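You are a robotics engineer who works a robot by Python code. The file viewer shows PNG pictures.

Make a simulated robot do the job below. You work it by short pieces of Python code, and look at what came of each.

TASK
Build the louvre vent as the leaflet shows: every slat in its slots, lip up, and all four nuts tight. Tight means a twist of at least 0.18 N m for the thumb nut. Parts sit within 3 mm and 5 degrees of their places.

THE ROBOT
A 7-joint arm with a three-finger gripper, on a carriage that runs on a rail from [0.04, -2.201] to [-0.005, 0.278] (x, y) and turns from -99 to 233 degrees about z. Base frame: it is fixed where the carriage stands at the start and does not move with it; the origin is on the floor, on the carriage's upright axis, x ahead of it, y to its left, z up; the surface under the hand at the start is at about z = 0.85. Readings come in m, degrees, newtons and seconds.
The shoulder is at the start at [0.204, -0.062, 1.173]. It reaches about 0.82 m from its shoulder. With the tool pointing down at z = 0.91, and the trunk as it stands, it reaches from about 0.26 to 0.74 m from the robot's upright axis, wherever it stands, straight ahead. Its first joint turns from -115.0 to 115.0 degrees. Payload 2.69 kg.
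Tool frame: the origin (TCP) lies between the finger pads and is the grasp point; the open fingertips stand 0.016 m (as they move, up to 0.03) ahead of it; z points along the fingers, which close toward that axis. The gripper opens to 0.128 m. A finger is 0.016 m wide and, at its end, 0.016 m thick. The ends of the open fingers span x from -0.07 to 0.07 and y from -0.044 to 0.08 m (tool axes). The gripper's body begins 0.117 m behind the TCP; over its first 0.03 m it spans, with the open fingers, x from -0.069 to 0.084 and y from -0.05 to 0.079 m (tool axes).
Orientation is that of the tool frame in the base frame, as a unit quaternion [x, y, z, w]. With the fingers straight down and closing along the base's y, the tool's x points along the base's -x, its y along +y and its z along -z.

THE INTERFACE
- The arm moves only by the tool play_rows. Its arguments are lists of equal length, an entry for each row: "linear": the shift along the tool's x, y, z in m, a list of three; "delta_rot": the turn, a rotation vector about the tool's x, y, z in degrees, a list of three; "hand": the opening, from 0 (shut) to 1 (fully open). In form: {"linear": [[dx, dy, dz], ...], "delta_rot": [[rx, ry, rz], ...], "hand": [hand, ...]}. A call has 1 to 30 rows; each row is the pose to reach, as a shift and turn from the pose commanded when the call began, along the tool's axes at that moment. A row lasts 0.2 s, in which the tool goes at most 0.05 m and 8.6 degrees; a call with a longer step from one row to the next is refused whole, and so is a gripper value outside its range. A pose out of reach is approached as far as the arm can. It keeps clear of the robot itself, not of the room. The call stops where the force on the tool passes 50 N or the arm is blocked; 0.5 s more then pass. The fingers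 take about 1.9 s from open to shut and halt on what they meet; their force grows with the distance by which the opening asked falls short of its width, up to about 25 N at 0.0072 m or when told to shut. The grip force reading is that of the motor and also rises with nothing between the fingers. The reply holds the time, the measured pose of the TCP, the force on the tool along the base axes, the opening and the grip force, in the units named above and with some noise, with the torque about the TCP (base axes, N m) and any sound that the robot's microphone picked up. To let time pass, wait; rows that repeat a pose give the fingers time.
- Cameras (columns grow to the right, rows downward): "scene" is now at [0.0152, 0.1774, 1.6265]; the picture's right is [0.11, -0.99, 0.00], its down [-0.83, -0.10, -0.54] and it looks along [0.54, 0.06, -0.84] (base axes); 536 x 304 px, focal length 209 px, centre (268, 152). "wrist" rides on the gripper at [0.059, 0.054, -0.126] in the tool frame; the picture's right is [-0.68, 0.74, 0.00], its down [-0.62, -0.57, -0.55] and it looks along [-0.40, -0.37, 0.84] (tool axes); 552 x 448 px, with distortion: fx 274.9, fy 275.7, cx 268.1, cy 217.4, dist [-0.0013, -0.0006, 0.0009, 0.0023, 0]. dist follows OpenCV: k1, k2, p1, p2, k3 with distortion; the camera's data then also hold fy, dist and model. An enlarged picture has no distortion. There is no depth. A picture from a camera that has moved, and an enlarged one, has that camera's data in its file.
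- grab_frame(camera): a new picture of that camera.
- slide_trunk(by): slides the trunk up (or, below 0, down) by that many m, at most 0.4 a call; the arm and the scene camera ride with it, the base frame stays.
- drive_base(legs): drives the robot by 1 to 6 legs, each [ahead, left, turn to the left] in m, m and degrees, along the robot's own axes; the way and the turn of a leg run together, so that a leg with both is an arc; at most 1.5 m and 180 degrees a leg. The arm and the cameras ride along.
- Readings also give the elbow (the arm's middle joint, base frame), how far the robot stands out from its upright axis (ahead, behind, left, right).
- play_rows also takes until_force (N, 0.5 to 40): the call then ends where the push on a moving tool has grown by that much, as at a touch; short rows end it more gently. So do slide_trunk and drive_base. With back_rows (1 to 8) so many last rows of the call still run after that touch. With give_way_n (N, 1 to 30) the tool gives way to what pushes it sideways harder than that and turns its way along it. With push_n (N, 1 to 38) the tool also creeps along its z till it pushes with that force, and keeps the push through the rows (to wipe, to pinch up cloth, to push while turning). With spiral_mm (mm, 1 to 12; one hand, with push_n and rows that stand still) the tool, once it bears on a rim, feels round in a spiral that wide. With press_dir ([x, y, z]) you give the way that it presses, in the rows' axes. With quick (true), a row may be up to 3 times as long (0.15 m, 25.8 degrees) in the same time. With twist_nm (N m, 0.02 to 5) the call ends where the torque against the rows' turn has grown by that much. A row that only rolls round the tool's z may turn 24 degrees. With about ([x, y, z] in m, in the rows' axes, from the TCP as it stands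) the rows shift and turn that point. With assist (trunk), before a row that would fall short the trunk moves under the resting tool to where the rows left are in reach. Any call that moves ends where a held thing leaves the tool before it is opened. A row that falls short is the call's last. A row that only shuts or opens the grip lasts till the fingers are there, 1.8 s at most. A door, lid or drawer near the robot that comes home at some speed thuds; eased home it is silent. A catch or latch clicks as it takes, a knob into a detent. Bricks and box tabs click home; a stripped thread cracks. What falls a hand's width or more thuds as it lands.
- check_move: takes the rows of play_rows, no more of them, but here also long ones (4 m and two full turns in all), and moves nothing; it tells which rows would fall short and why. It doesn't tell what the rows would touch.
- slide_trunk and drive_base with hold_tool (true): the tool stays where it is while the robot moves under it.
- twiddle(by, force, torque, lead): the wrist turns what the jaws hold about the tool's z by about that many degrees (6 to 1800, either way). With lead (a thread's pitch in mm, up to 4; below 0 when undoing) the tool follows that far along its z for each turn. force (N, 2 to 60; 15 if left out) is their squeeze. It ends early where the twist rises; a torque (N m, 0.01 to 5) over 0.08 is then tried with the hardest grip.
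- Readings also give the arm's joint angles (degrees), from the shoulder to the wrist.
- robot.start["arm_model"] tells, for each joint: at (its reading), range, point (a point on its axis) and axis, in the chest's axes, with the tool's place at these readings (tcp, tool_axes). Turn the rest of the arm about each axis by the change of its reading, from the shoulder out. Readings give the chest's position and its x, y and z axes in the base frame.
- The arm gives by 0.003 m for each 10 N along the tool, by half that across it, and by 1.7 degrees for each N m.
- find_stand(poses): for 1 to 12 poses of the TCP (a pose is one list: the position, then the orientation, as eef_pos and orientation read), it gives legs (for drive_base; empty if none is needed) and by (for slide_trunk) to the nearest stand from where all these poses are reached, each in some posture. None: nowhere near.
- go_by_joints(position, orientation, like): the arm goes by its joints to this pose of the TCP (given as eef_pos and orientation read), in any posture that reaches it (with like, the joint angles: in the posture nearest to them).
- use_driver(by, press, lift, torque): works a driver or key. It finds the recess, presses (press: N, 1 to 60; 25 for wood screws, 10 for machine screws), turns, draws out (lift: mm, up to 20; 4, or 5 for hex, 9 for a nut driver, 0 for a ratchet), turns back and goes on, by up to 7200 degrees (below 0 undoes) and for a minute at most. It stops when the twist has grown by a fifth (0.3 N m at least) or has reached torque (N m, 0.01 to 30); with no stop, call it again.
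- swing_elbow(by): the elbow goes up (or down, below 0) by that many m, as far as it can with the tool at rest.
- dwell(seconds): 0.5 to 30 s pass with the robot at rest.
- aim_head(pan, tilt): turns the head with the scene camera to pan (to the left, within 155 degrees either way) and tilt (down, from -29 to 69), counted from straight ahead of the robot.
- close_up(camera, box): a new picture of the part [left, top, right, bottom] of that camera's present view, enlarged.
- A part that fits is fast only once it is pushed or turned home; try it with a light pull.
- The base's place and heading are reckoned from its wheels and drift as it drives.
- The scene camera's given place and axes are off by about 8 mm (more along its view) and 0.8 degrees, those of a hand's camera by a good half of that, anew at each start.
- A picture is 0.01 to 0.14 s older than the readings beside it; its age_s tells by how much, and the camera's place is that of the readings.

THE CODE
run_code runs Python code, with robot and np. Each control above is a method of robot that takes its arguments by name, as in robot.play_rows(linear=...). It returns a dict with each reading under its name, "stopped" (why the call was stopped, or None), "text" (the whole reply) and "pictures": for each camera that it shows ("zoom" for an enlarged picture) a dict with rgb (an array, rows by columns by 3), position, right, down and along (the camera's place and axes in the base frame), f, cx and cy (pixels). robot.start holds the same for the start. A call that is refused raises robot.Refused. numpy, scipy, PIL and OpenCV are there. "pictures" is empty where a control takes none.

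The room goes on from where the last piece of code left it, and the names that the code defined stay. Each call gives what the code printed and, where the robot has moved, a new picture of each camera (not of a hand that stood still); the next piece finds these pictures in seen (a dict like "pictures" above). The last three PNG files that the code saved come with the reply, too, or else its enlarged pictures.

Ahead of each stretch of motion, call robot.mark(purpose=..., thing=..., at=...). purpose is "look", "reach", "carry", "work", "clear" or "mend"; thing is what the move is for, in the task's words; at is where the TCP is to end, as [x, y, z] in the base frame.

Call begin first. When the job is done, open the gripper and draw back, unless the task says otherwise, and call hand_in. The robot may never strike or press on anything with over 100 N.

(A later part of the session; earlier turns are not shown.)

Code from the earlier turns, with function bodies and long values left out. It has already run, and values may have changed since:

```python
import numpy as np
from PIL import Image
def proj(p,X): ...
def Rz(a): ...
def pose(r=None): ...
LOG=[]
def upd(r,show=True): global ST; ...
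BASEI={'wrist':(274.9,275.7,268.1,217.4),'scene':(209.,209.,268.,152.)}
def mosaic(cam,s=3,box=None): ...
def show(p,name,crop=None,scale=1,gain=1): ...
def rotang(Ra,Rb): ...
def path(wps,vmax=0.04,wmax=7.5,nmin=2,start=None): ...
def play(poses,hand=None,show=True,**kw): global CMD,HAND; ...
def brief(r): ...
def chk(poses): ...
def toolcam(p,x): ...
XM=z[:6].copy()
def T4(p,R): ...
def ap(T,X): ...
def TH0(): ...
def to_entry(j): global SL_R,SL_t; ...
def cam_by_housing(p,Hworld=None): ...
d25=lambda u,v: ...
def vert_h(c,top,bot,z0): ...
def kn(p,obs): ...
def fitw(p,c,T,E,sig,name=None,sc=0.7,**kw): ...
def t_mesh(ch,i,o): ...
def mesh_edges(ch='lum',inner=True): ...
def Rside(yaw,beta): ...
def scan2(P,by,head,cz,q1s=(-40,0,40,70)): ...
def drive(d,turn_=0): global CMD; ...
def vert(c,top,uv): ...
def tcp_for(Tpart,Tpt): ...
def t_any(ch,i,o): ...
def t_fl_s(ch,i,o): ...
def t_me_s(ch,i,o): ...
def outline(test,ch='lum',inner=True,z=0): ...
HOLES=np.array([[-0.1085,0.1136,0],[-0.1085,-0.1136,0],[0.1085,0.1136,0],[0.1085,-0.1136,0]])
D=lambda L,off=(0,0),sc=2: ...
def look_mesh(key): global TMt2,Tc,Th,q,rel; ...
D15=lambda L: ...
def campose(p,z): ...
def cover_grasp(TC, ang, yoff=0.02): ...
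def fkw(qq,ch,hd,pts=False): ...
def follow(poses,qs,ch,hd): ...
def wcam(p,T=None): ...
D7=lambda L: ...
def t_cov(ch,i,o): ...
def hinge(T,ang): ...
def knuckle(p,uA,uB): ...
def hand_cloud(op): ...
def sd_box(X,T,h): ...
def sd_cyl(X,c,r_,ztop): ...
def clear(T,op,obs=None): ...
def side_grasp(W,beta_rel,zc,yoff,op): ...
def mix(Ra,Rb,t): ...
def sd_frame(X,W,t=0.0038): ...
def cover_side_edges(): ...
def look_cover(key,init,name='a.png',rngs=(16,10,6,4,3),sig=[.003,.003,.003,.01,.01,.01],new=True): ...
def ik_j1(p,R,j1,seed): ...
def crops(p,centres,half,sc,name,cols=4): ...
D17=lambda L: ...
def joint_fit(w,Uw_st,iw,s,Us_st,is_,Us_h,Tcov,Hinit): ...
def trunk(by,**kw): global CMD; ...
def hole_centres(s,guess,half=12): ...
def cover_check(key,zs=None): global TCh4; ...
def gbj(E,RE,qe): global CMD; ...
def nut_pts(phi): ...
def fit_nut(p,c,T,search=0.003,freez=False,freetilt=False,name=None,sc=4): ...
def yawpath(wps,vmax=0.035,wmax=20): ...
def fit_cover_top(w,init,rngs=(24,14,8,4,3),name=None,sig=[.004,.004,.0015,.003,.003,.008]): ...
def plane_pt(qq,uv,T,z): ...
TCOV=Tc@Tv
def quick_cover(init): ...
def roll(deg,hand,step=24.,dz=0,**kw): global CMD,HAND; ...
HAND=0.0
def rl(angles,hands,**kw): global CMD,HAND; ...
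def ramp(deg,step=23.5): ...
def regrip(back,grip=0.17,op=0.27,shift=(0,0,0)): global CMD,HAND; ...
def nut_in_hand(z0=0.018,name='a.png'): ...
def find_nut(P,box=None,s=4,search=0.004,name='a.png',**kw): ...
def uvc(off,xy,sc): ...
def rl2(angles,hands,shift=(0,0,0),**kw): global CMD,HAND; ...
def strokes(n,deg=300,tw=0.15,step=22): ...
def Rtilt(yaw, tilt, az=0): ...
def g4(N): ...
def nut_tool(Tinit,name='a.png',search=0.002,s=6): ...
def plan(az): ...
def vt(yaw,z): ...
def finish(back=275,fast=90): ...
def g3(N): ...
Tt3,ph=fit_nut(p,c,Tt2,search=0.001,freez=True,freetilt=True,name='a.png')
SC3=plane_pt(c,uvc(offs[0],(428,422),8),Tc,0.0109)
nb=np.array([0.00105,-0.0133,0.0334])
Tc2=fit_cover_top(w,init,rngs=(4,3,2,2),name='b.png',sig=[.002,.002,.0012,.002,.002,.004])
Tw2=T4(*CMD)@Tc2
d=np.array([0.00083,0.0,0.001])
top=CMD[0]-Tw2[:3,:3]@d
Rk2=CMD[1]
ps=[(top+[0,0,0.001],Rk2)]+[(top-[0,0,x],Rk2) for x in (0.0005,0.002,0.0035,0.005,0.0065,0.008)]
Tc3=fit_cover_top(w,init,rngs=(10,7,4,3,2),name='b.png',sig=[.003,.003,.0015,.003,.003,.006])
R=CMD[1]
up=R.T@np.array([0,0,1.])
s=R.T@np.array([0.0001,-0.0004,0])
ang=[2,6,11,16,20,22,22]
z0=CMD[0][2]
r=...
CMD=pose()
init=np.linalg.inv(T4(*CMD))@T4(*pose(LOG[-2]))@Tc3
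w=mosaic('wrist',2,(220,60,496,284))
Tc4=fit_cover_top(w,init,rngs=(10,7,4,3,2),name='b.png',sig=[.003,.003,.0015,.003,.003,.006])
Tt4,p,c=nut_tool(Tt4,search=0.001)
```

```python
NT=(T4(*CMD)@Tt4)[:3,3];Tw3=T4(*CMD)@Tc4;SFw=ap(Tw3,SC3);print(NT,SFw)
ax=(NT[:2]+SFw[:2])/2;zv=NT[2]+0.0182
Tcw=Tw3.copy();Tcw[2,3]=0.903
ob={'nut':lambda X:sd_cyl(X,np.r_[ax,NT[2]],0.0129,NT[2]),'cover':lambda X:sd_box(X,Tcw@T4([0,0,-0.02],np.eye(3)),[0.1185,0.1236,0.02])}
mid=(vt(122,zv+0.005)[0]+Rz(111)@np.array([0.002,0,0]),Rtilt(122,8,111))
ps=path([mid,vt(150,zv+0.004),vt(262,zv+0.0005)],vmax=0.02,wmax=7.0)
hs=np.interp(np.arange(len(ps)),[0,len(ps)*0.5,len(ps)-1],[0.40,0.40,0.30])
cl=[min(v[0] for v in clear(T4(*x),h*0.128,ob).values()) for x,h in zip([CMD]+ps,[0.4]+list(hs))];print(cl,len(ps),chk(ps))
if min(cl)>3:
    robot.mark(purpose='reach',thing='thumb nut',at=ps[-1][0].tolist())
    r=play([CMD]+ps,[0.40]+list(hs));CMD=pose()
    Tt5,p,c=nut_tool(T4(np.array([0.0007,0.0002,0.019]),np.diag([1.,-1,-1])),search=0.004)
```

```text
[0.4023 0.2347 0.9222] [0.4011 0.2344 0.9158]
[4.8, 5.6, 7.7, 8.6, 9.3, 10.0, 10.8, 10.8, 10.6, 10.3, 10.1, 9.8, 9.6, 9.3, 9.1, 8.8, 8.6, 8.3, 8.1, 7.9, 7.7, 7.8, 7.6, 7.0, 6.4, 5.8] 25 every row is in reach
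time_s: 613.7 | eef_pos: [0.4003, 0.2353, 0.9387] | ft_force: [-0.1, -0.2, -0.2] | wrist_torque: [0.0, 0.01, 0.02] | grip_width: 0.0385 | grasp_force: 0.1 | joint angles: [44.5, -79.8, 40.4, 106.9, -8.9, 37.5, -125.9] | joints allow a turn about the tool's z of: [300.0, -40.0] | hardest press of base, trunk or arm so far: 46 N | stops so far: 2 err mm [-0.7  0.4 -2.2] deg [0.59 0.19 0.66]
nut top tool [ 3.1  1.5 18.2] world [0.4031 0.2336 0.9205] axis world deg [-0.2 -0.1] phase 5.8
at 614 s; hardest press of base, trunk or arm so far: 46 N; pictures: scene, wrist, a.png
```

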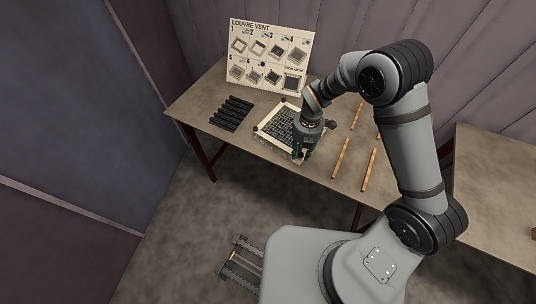

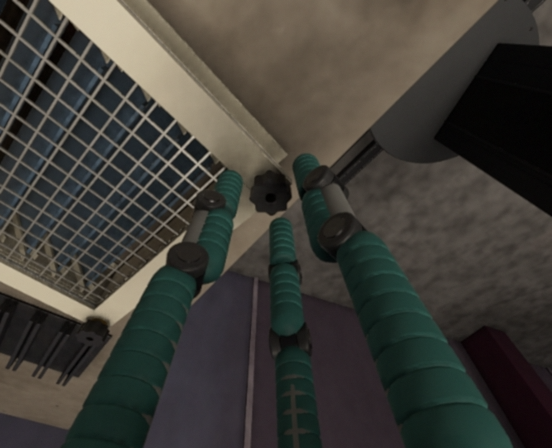

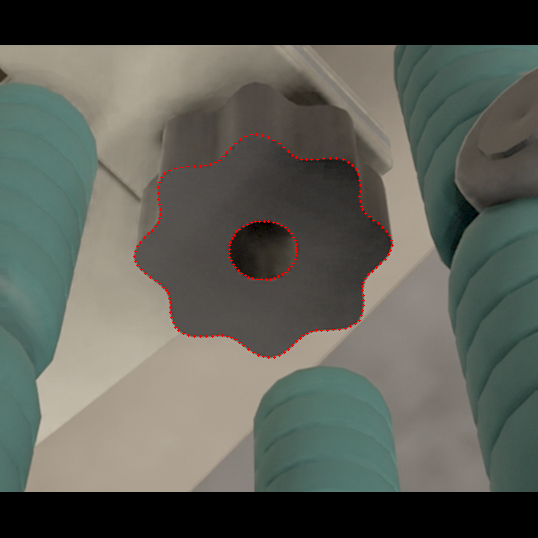

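```python
Rv=Rside(262,90);NTw=(T4(*CMD)@Tt5)[:3,3]
tg=NTw-Rv@np.array([0.0008,0.0004,0.0188])
robot.mark(purpose='work',thing='thumb nut',at=[tg[0],tg[1],0.938])
r=play([(tg,Rv),(tg,Rv),(tg,Rv)],[0.26,0.26,0.14]);CMD=pose()
if np.linalg.norm(r['ft_force'])<6:
    a=ramp(260,step=21);r=rl(a,[HAND]*len(a),push_n=3,twist_nm=0.2)
Tt5,p,c=nut_tool(T4(np.array([0.0007,0.0002,0.019]),np.diag([1.,-1,-1])),search=0.002)
```

```text
time_s: 619.3 | eef_pos: [0.4027, 0.2339, 0.9401] | ft_force: [0.6, 0.0, 0.6] | mean force: [-0.24, 0.18, -0.05] | wrist_torque: [0.03, -0.05, 0.0] | grip_width: 0.0238 | grasp_force: 15.4 | joint angles: [44.0, -79.4, 40.5, 106.7, -10.6, 38.3, -124.1] | joints allow a turn about the tool's z of: [300.0, -40.0] | hardest press of base, trunk or arm so far: 46 N | stops so far: 2 err mm [ 0.3 -0.2  0.8] deg [-0.37 -0.32  0.2 ]
t 623.2 p [0.4031, 0.235, 0.9386] F [-0.5, 2.1, 2.8] Tq [0.0, 0.02, 0.05] w 0.0238 19.7 q [45.4, -80.7, 41.1, 105.6, -10.2, 38.7, 135.5] [40.0, -300.0] | None []
nut top tool [ 0.8  0.1 18.1] world [0.4032 0.2358 0.9205] axis world deg [-0.5  0.1] phase 5.8
at 623 s; hardest press of base, trunk or arm so far: 46 N; pictures: scene, wrist, a.png
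```

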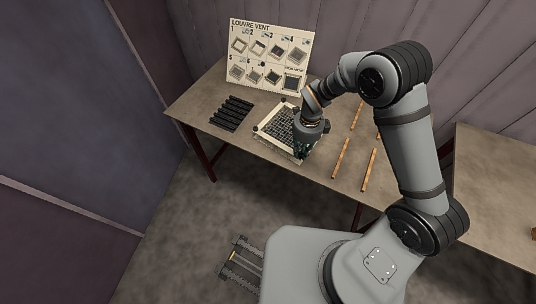

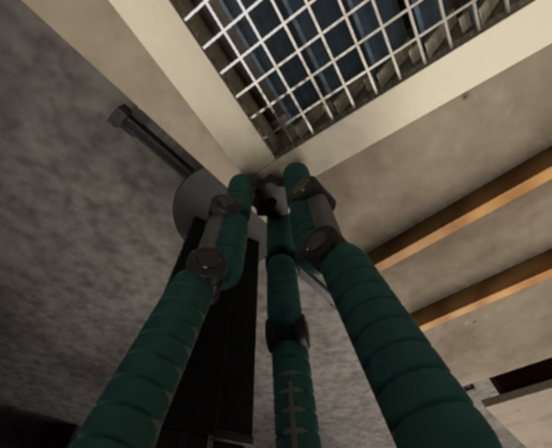

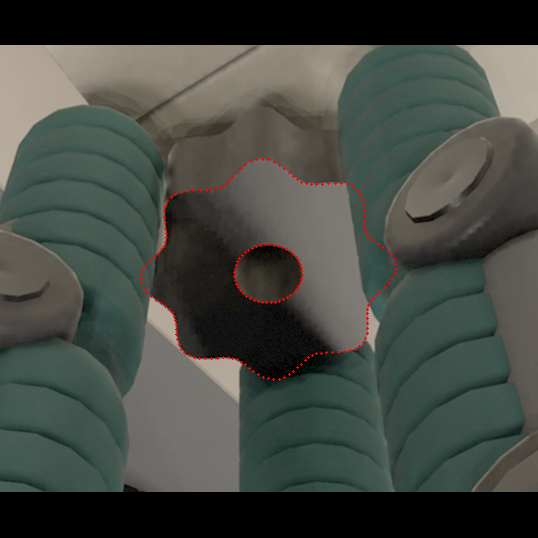

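```python
r,tot=strokes(4,275)
Tn,ph,p=nut_in_hand(0.020)
```

```text
regrip t 628.0 p [0.4035, 0.2347, 0.9389] F [-0.1, 0.7, -0.7] Tq [0.03, 0.02, -0.02] w 0.0252 13.9 q7 -139.3 [310.0, -30.0] | None
t 631.2 p [0.4035, 0.2353, 0.9375] F [2.6, -0.2, 0.4] Tq [0.06, -0.03, 0.01] w 0.0243 13.5 q [42.8, -78.0, 39.5, 107.6, -10.2, 38.3, 135.6] [40.0, -300.0] | None []
regrip t 635.8 p [0.4045, 0.2343, 0.9388] F [0.3, 0.5, 1.0] Tq [0.01, 0.0, -0.01] w 0.0243 13.9 q7 -140.5 [310.0, -30.0] | None
t 639.0 p [0.4031, 0.235, 0.9379] F [-2.2, 1.2, 0.8] Tq [-0.02, -0.03, 0.01] w 0.0249 13.9 q [31.7, -65.1, 34.7, 115.7, -8.6, 34.5, 134.2] [30.0, -300.0] | None []
regrip t 647.7 p [0.4033, 0.2342, 0.9386] F [0.6, -0.1, -3.4] Tq [-0.02, 0.03, 0.0] w 0.0241 10.0 q7 -140.0 [310.0, -30.0] | None
t 651.4 p [0.4046, 0.2344, 0.9382] F [-1.2, 0.5, -0.6] Tq [0.01, -0.06, -0.06] w 0.0241 14.3 q [33.5, -67.3, 35.5, 114.6, -8.9, 34.9, 134.3] [30.0, -300.0] | None []
regrip t 656.4 p [0.4041, 0.2339, 0.9393] F [0.1, 0.3, 3.3] Tq [0.01, 0.01, 0.03] w 0.0246 14.1 q7 -139.8 [310.0, -30.0] | None
t 659.6 p [0.4028, 0.235, 0.939] F [-0.4, 0.7, 0.7] Tq [-0.02, -0.02, 0.0] w 0.0246 13.7 q [34.3, -68.2, 35.8, 113.8, -9.2, 35.6, 134.6] [30.0, -300.0] | None []
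turned 1100
nut top in tool [ 0.41  0.03 20.96] phase 26.2
at 660 s; hardest press of base, trunk or arm so far: 46 N; pictures: scene, wrist, a.png
```

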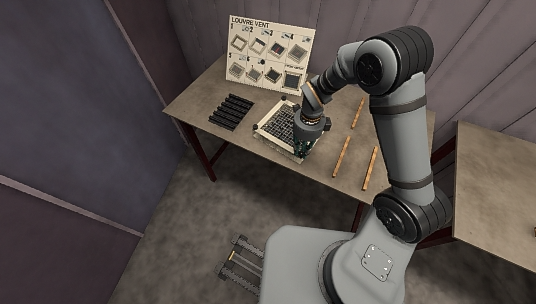

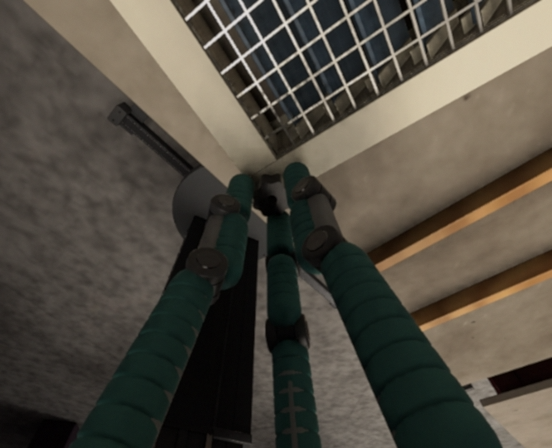

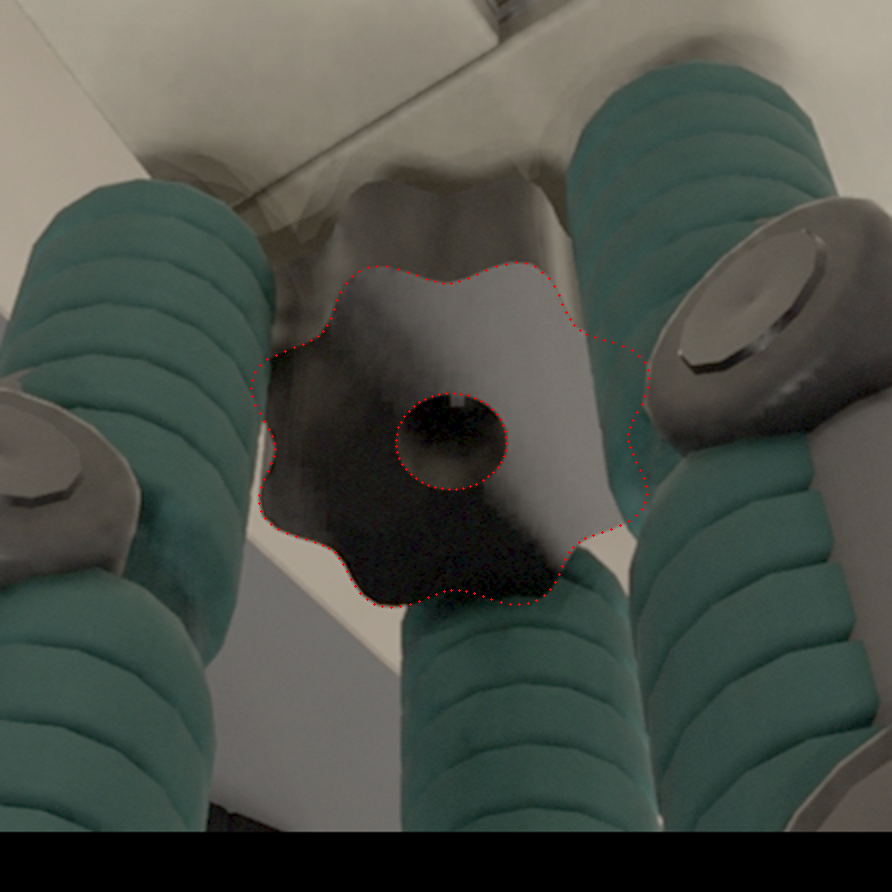

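```python
r=finish()
if r['stopped']:
    R0=pose()[1]
    r=rl([1.5,3,4,4],[0]*4);print(rotang(R0,pose()[1]))
    tq=[r['wrist_torque'][2]]
    for k in range(3):
        r=upd(robot.dwell(seconds=0.5),False);tq.append(r['wrist_torque'][2])
    print(tq,r['text'])
Tn,ph2,p=nut_in_hand(0.021)
```

```text
regrip t 663.9 p [0.4027, 0.2349, 0.9391] F [0.2, -0.6, 0.1] Tq [-0.02, 0.02, 0.0] w 0.0246 24.6 q7 -140.2 [310.0, -30.0] | None
t 670.4 p [0.4023, 0.2346, 0.9389] F [-0.9, -0.2, -0.8] Tq [0.02, -0.06, -0.22] w 0.0246 24.3 q [33.8, -67.7, 35.3, 114.4, -8.9, 35.3, -5.4] [180.0, -160.0] | stopped in row 15: the torque grew by the amount asked; the commanded pose is now the measured one []
turned 135
t 671.2 p [0.4023, 0.2346, 0.9389] F [0.4, -0.3, 0.6] Tq [0.03, -0.01, 0.33] w 0.0246 24.6 q [33.7, -67.5, 35.2, 114.5, -8.9, 35.3, -2.5] [170.0, -170.0] | None []
2.8205583565899746
[0.33, 0.19, 0.11, 0.1] time_s: 672.7
eef_pos: [0.4023, 0.2346, 0.9389]
orientation: [-0.411, 0.912, 0.0, -0.001]
ft_force: [0.4, 0.5, -0.4]
mean force: [0.44, 0.13, 0.09]
wrist_torque: [0.01, 0.02, 0.1]
grip_width: 0.0246
grasp_force: 24.7
joint angles: [33.7, -67.5, 35.2, 114.5, -8.9, 35.3, -2.3]
elbow: [0.3216, 0.1113, 1.4017]
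trunk travel left (down, up): [-0.805, 0.185]
robot x, y, heading: [-0.0004, -0.036, 21.7]
stands out: [0.542, 0.955, 0.535, 2.263]
chest position: [0.0013, -0.0378, 1.1877]
chest axes: [[0.9286, 0.3711, 0.0], [-0.3711, 0.9286, 0.0], [0.0, 0.0, 1.0]]
head pan, tilt: [6.5, 57.0]
hardest press of base, trunk or arm so far: 46 N
stops so far: 2
nut top in tool [ 0.27  0.59 20.74] phase 21.2
at 673 s; hardest press of base, trunk or arm so far: 46 N; pictures: scene, wrist, a.png
```

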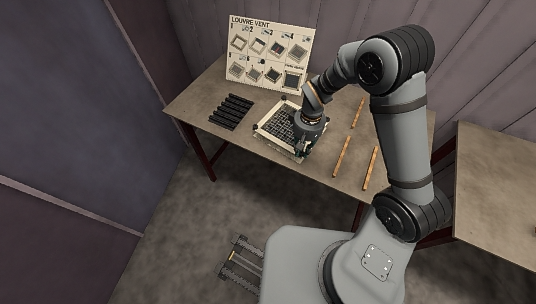

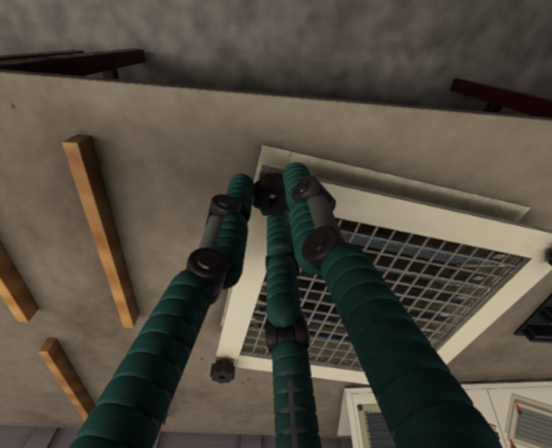

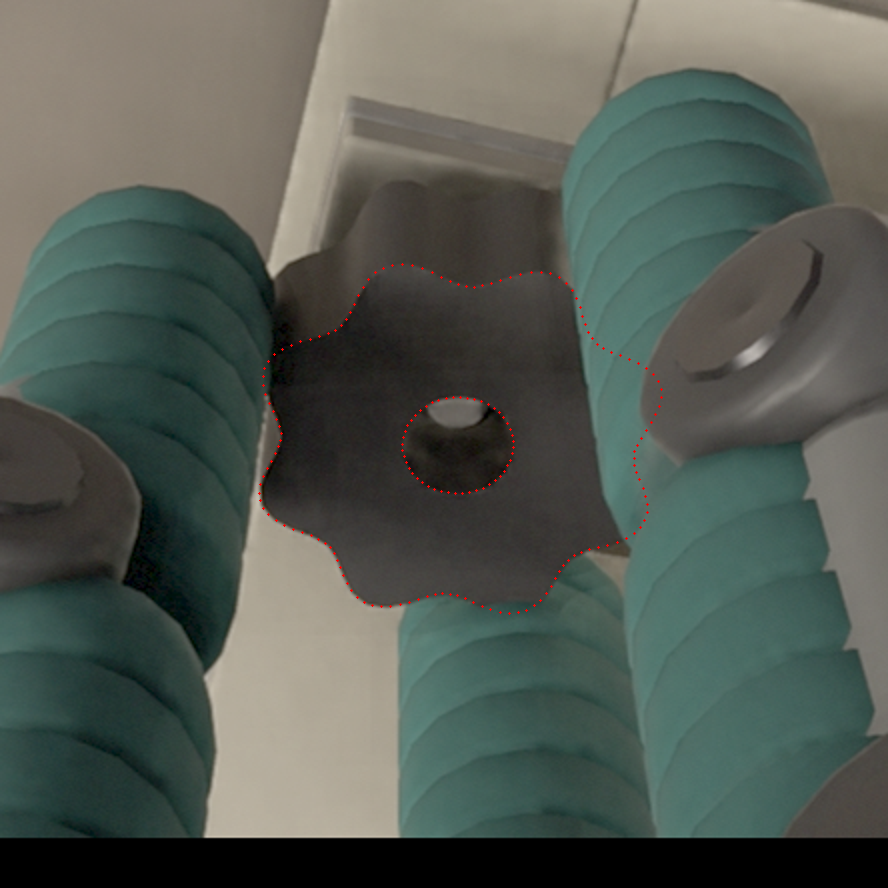

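```python
CMD=pose();p0,R0=CMD;y0=np.degrees(np.arctan2(R0[1,1],R0[0,1]));print(y0)
E=np.array([0.44,0.25,1.07])
ps=yawpath([(p0+[0,0,0.035],y0+2),(E,165)],vmax=0.035);print(chk(ps))
robot.mark(purpose='clear',thing='thumb nut',at=E.tolist())
r=play([CMD]+ps,[0.32]+list(np.interp(np.arange(len(ps)),[0,1,len(ps)-1],[0.36,0.5,1.0])))
if r['grip_width']<0.12: r=play([CMD],1.0)
CMD=pose()
w=mosaic('wrist',3);show(w['rgb'],'a.png',None,1.0) if False else Image.fromarray(np.clip(255*(w['rgb']/255.)**0.75,0,255).astype(np.uint8)).save('a.png')
```

```text
138.51812601068107
every row is in reach
time_s: 675.0 | eef_pos: [0.4414, 0.2483, 1.0705] | ft_force: [0.3, -0.5, -0.8] | wrist_torque: [0.03, 0.0, -0.02] | grip_width: 0.1275 | grasp_force: 0.0 | joint angles: [27.3, -56.1, 22.5, 98.3, -19.0, 69.5, -43.6] | joints allow a turn about the tool's z of: [220.0, -130.0] | hardest press of base, trunk or arm so far: 46 N | stops so far: 2 err mm [ 1.4 -1.7  0.5] deg [ 0.09  0.07 -0.02]
at 675 s; hardest press of base, trunk or arm so far: 46 N; pictures: scene, wrist, a.png
```

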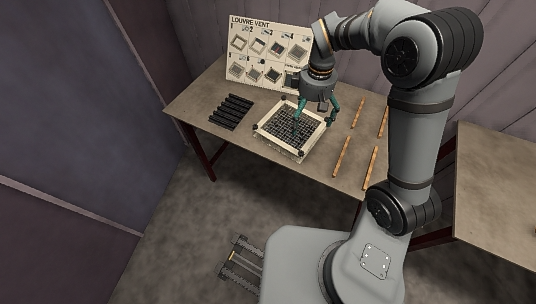

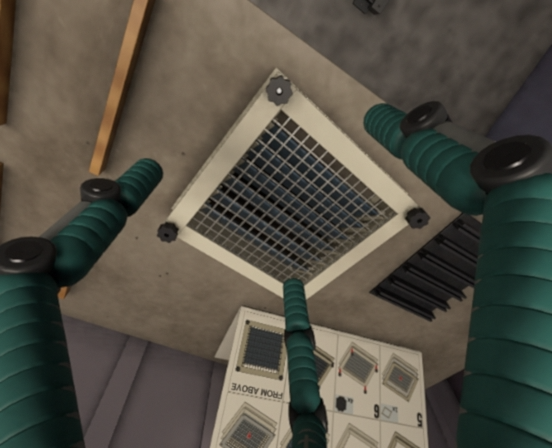

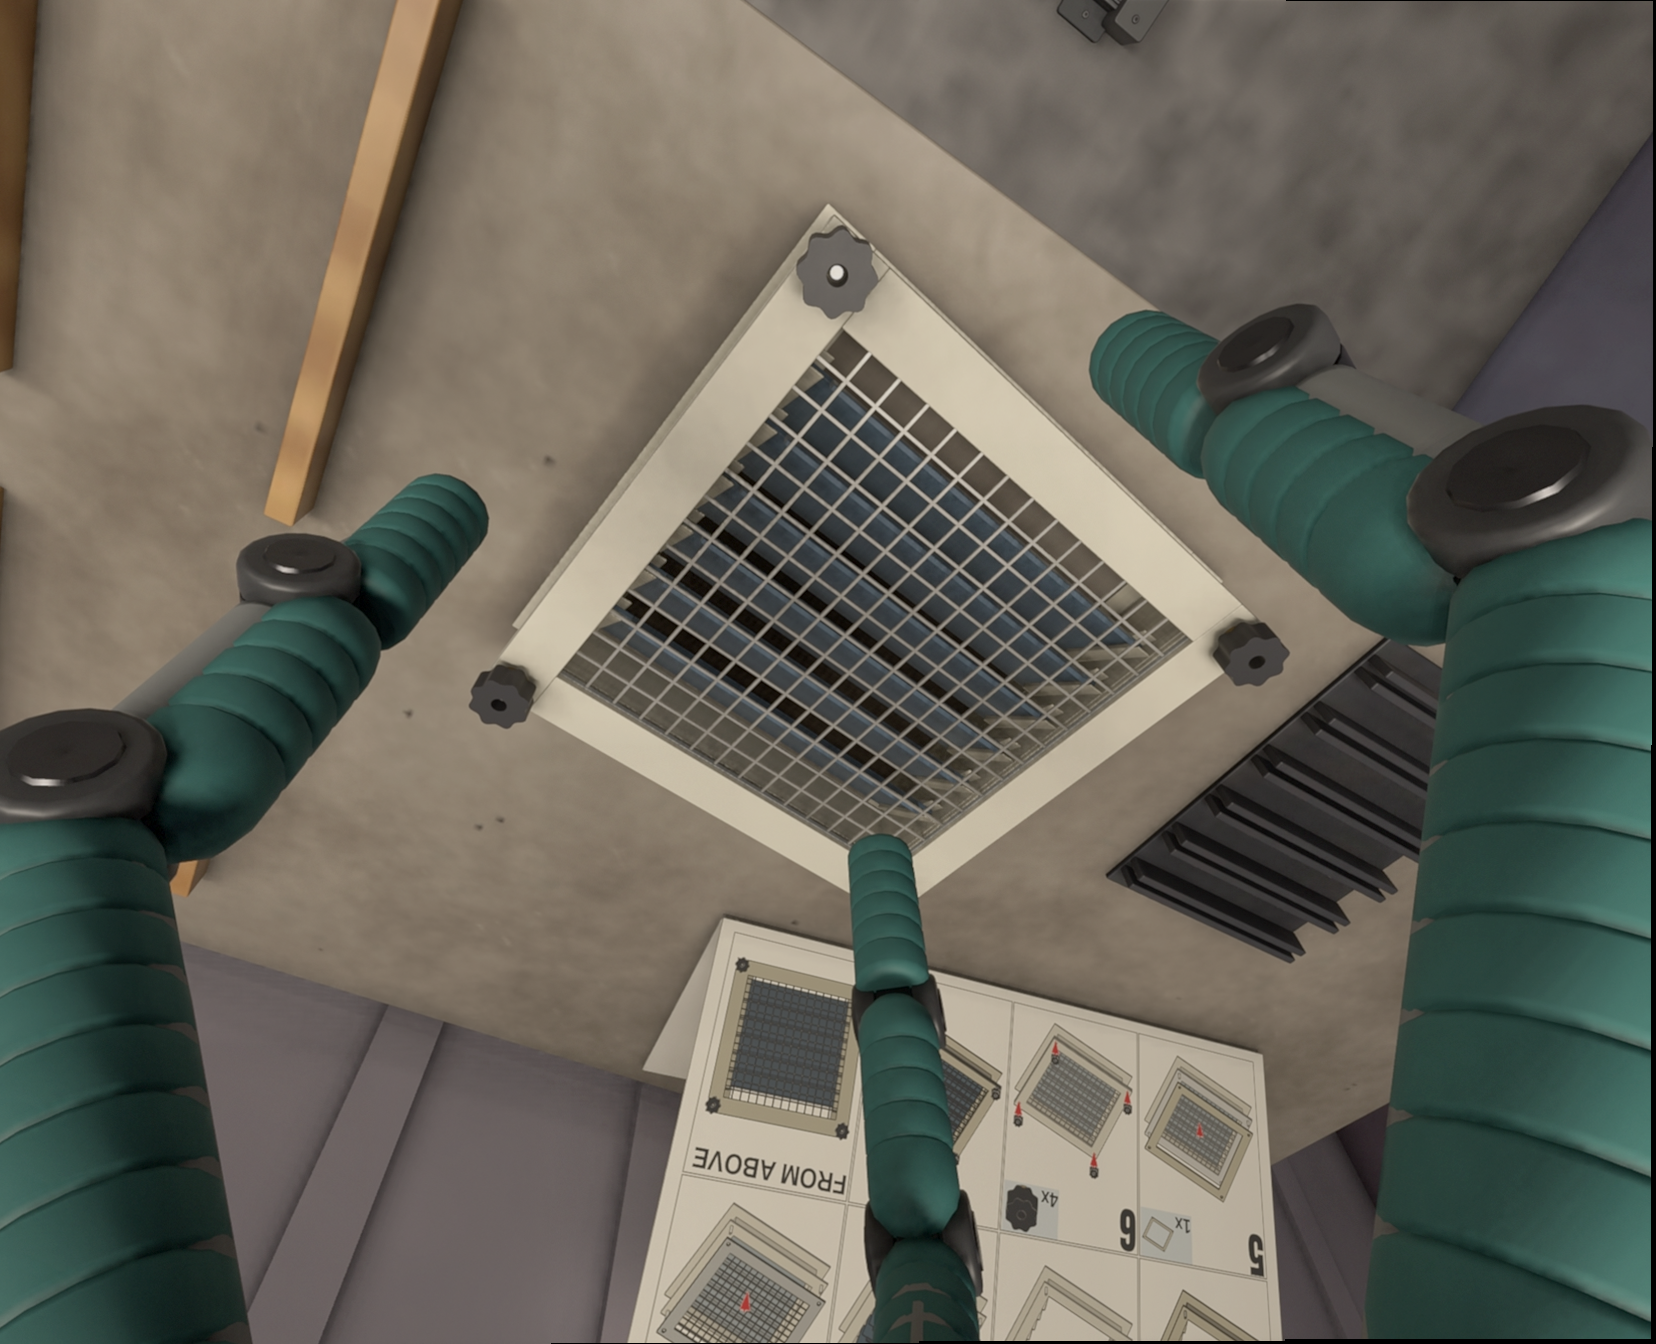

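```python
w=mosaic('wrist',6,(175,100,410,295));Image.fromarray(np.clip(255*(w['rgb']/255.)**0.55,0,255).astype(np.uint8)).save('a.png')
s=mosaic('scene',5,(160,5,440,200));Image.fromarray(np.clip(255*(s['rgb']/255.)**0.75,0,255).astype(np.uint8)).save('b.png')
Tc=fit_cover_top(w,np.linalg.inv(T4(*CMD))@TCOV,rngs=(24,14,8,4,3),sig=[.004,.004,.002,.003,.003,.01]);print((T4(*CMD)@Tc).round(4))
c=toolcam(w,XM)
for nm,h in zip(('NL','NR','FL','FR'),HOLES):
    if nm=='FL': continue
    P=ap(Tc,h+[0.001,0,0.0155]);u=proj(toolcam(dict(f=BASEI['wrist'][0],cx=BASEI['wrist'][2],cy=BASEI['wrist'][3]),XM),P)[0]
    p=mosaic('wrist',6,(u[0]-46,u[1]-37.3,u[0]+46,u[1]+37.3))
    Tn,ph=fit_nut(p,toolcam(p,XM),Tc@T4(h+[0.001,0,0.0155],np.eye(3)),search=0.002,name=None)
    print(nm,'nut top minus hole (mm), at seated height',((ap(np.linalg.inv(Tc),Tn[:3,3])-h)*1000).round(1))
```

```text
cover shift [-1.  -2.7 -0.7] [ 0.01 -0.   -0.08] {0: (84, 0.5), 1: (113, 0.6), 2: (85, 0.8), 3: (26, 0.5), 4: (84, 0.3), 5: (88, 0.5), 6: (72, 0.7), 7: (75, 0.5)}
[[ 0.991   0.1342  0.      0.5246]
 [-0.1342  0.991   0.0001  0.331 ]
 [-0.     -0.0001  1.      0.9023]
 [ 0.      0.      0.      1.    ]]
NL nut top minus hole (mm), at seated height [ 1.2  1.1 15.5]
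NR nut top minus hole (mm), at seated height [ 1.2  0.7 15.5]
FR nut top minus hole (mm), at seated height [ 2.5  0.6 15.5]
at 675 s; hardest press of base, trunk or arm so far: 46 N; pictures: a.png, b.png
```

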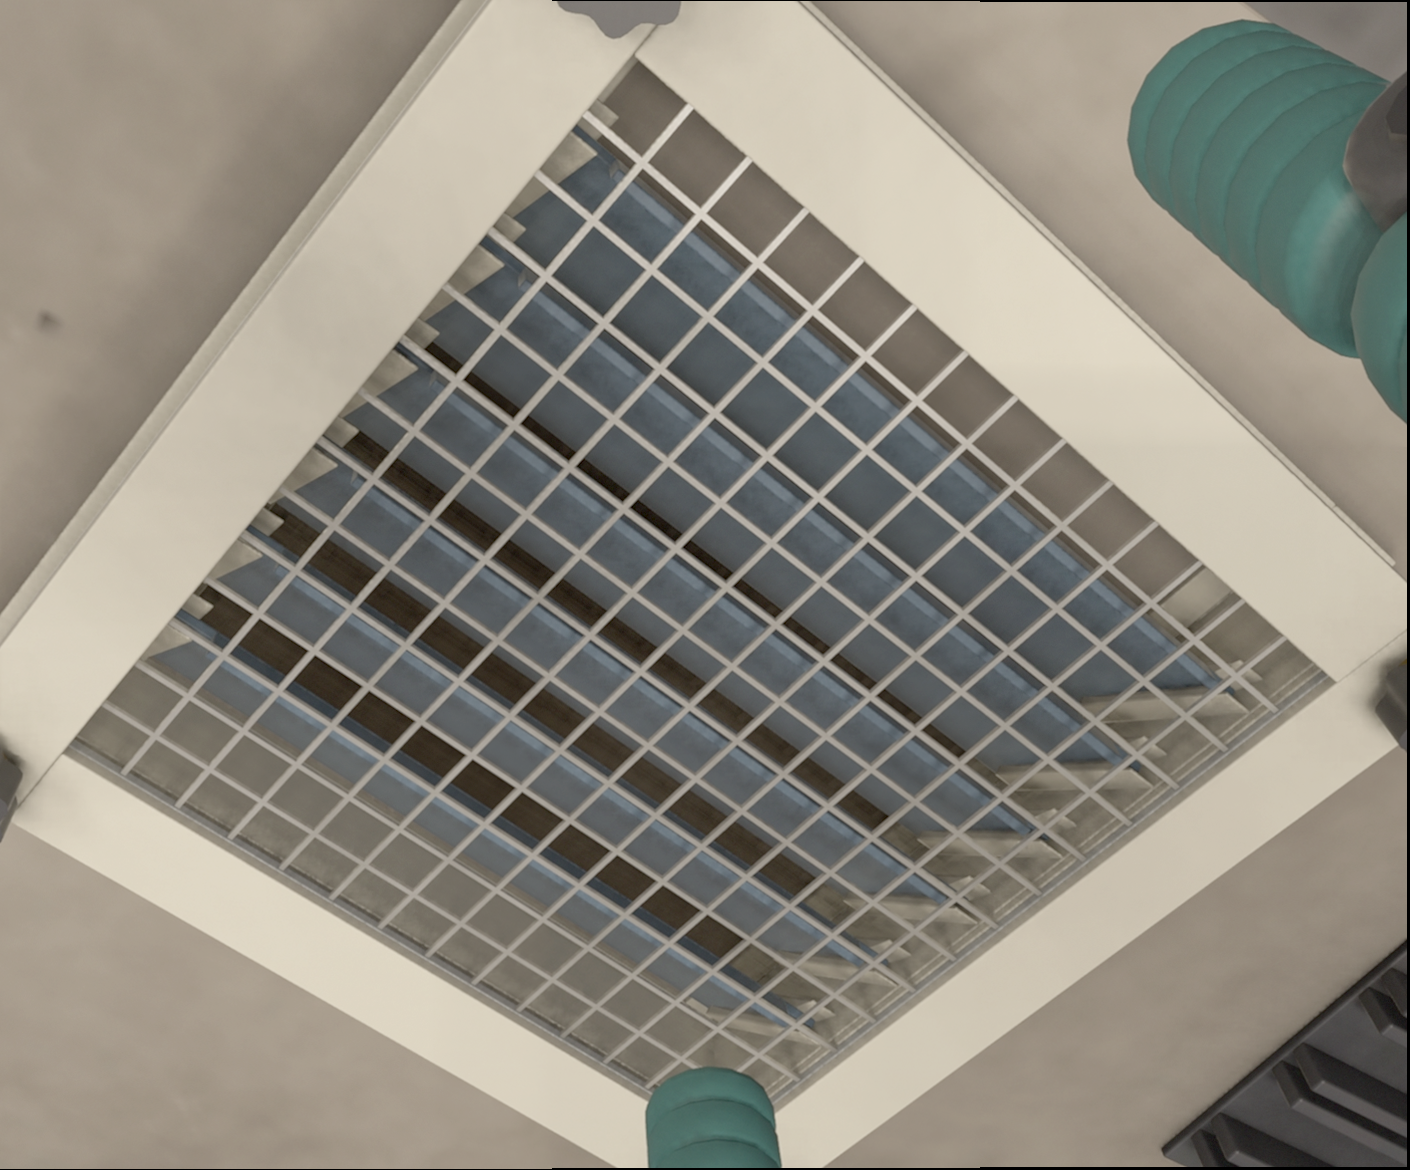

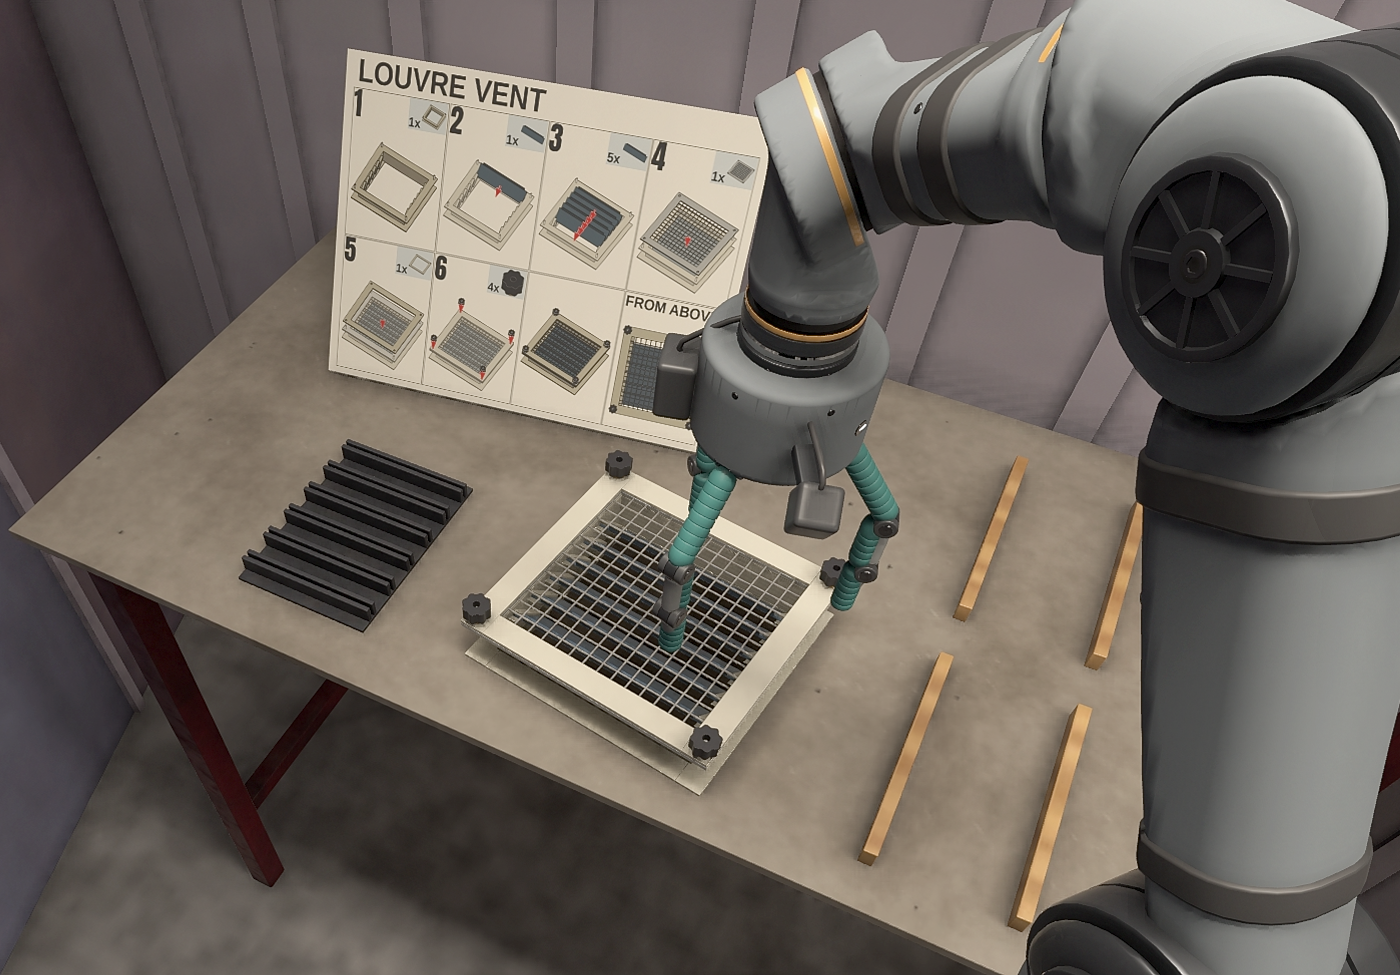

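Request:
hand_in()

```text
Handed in.
```

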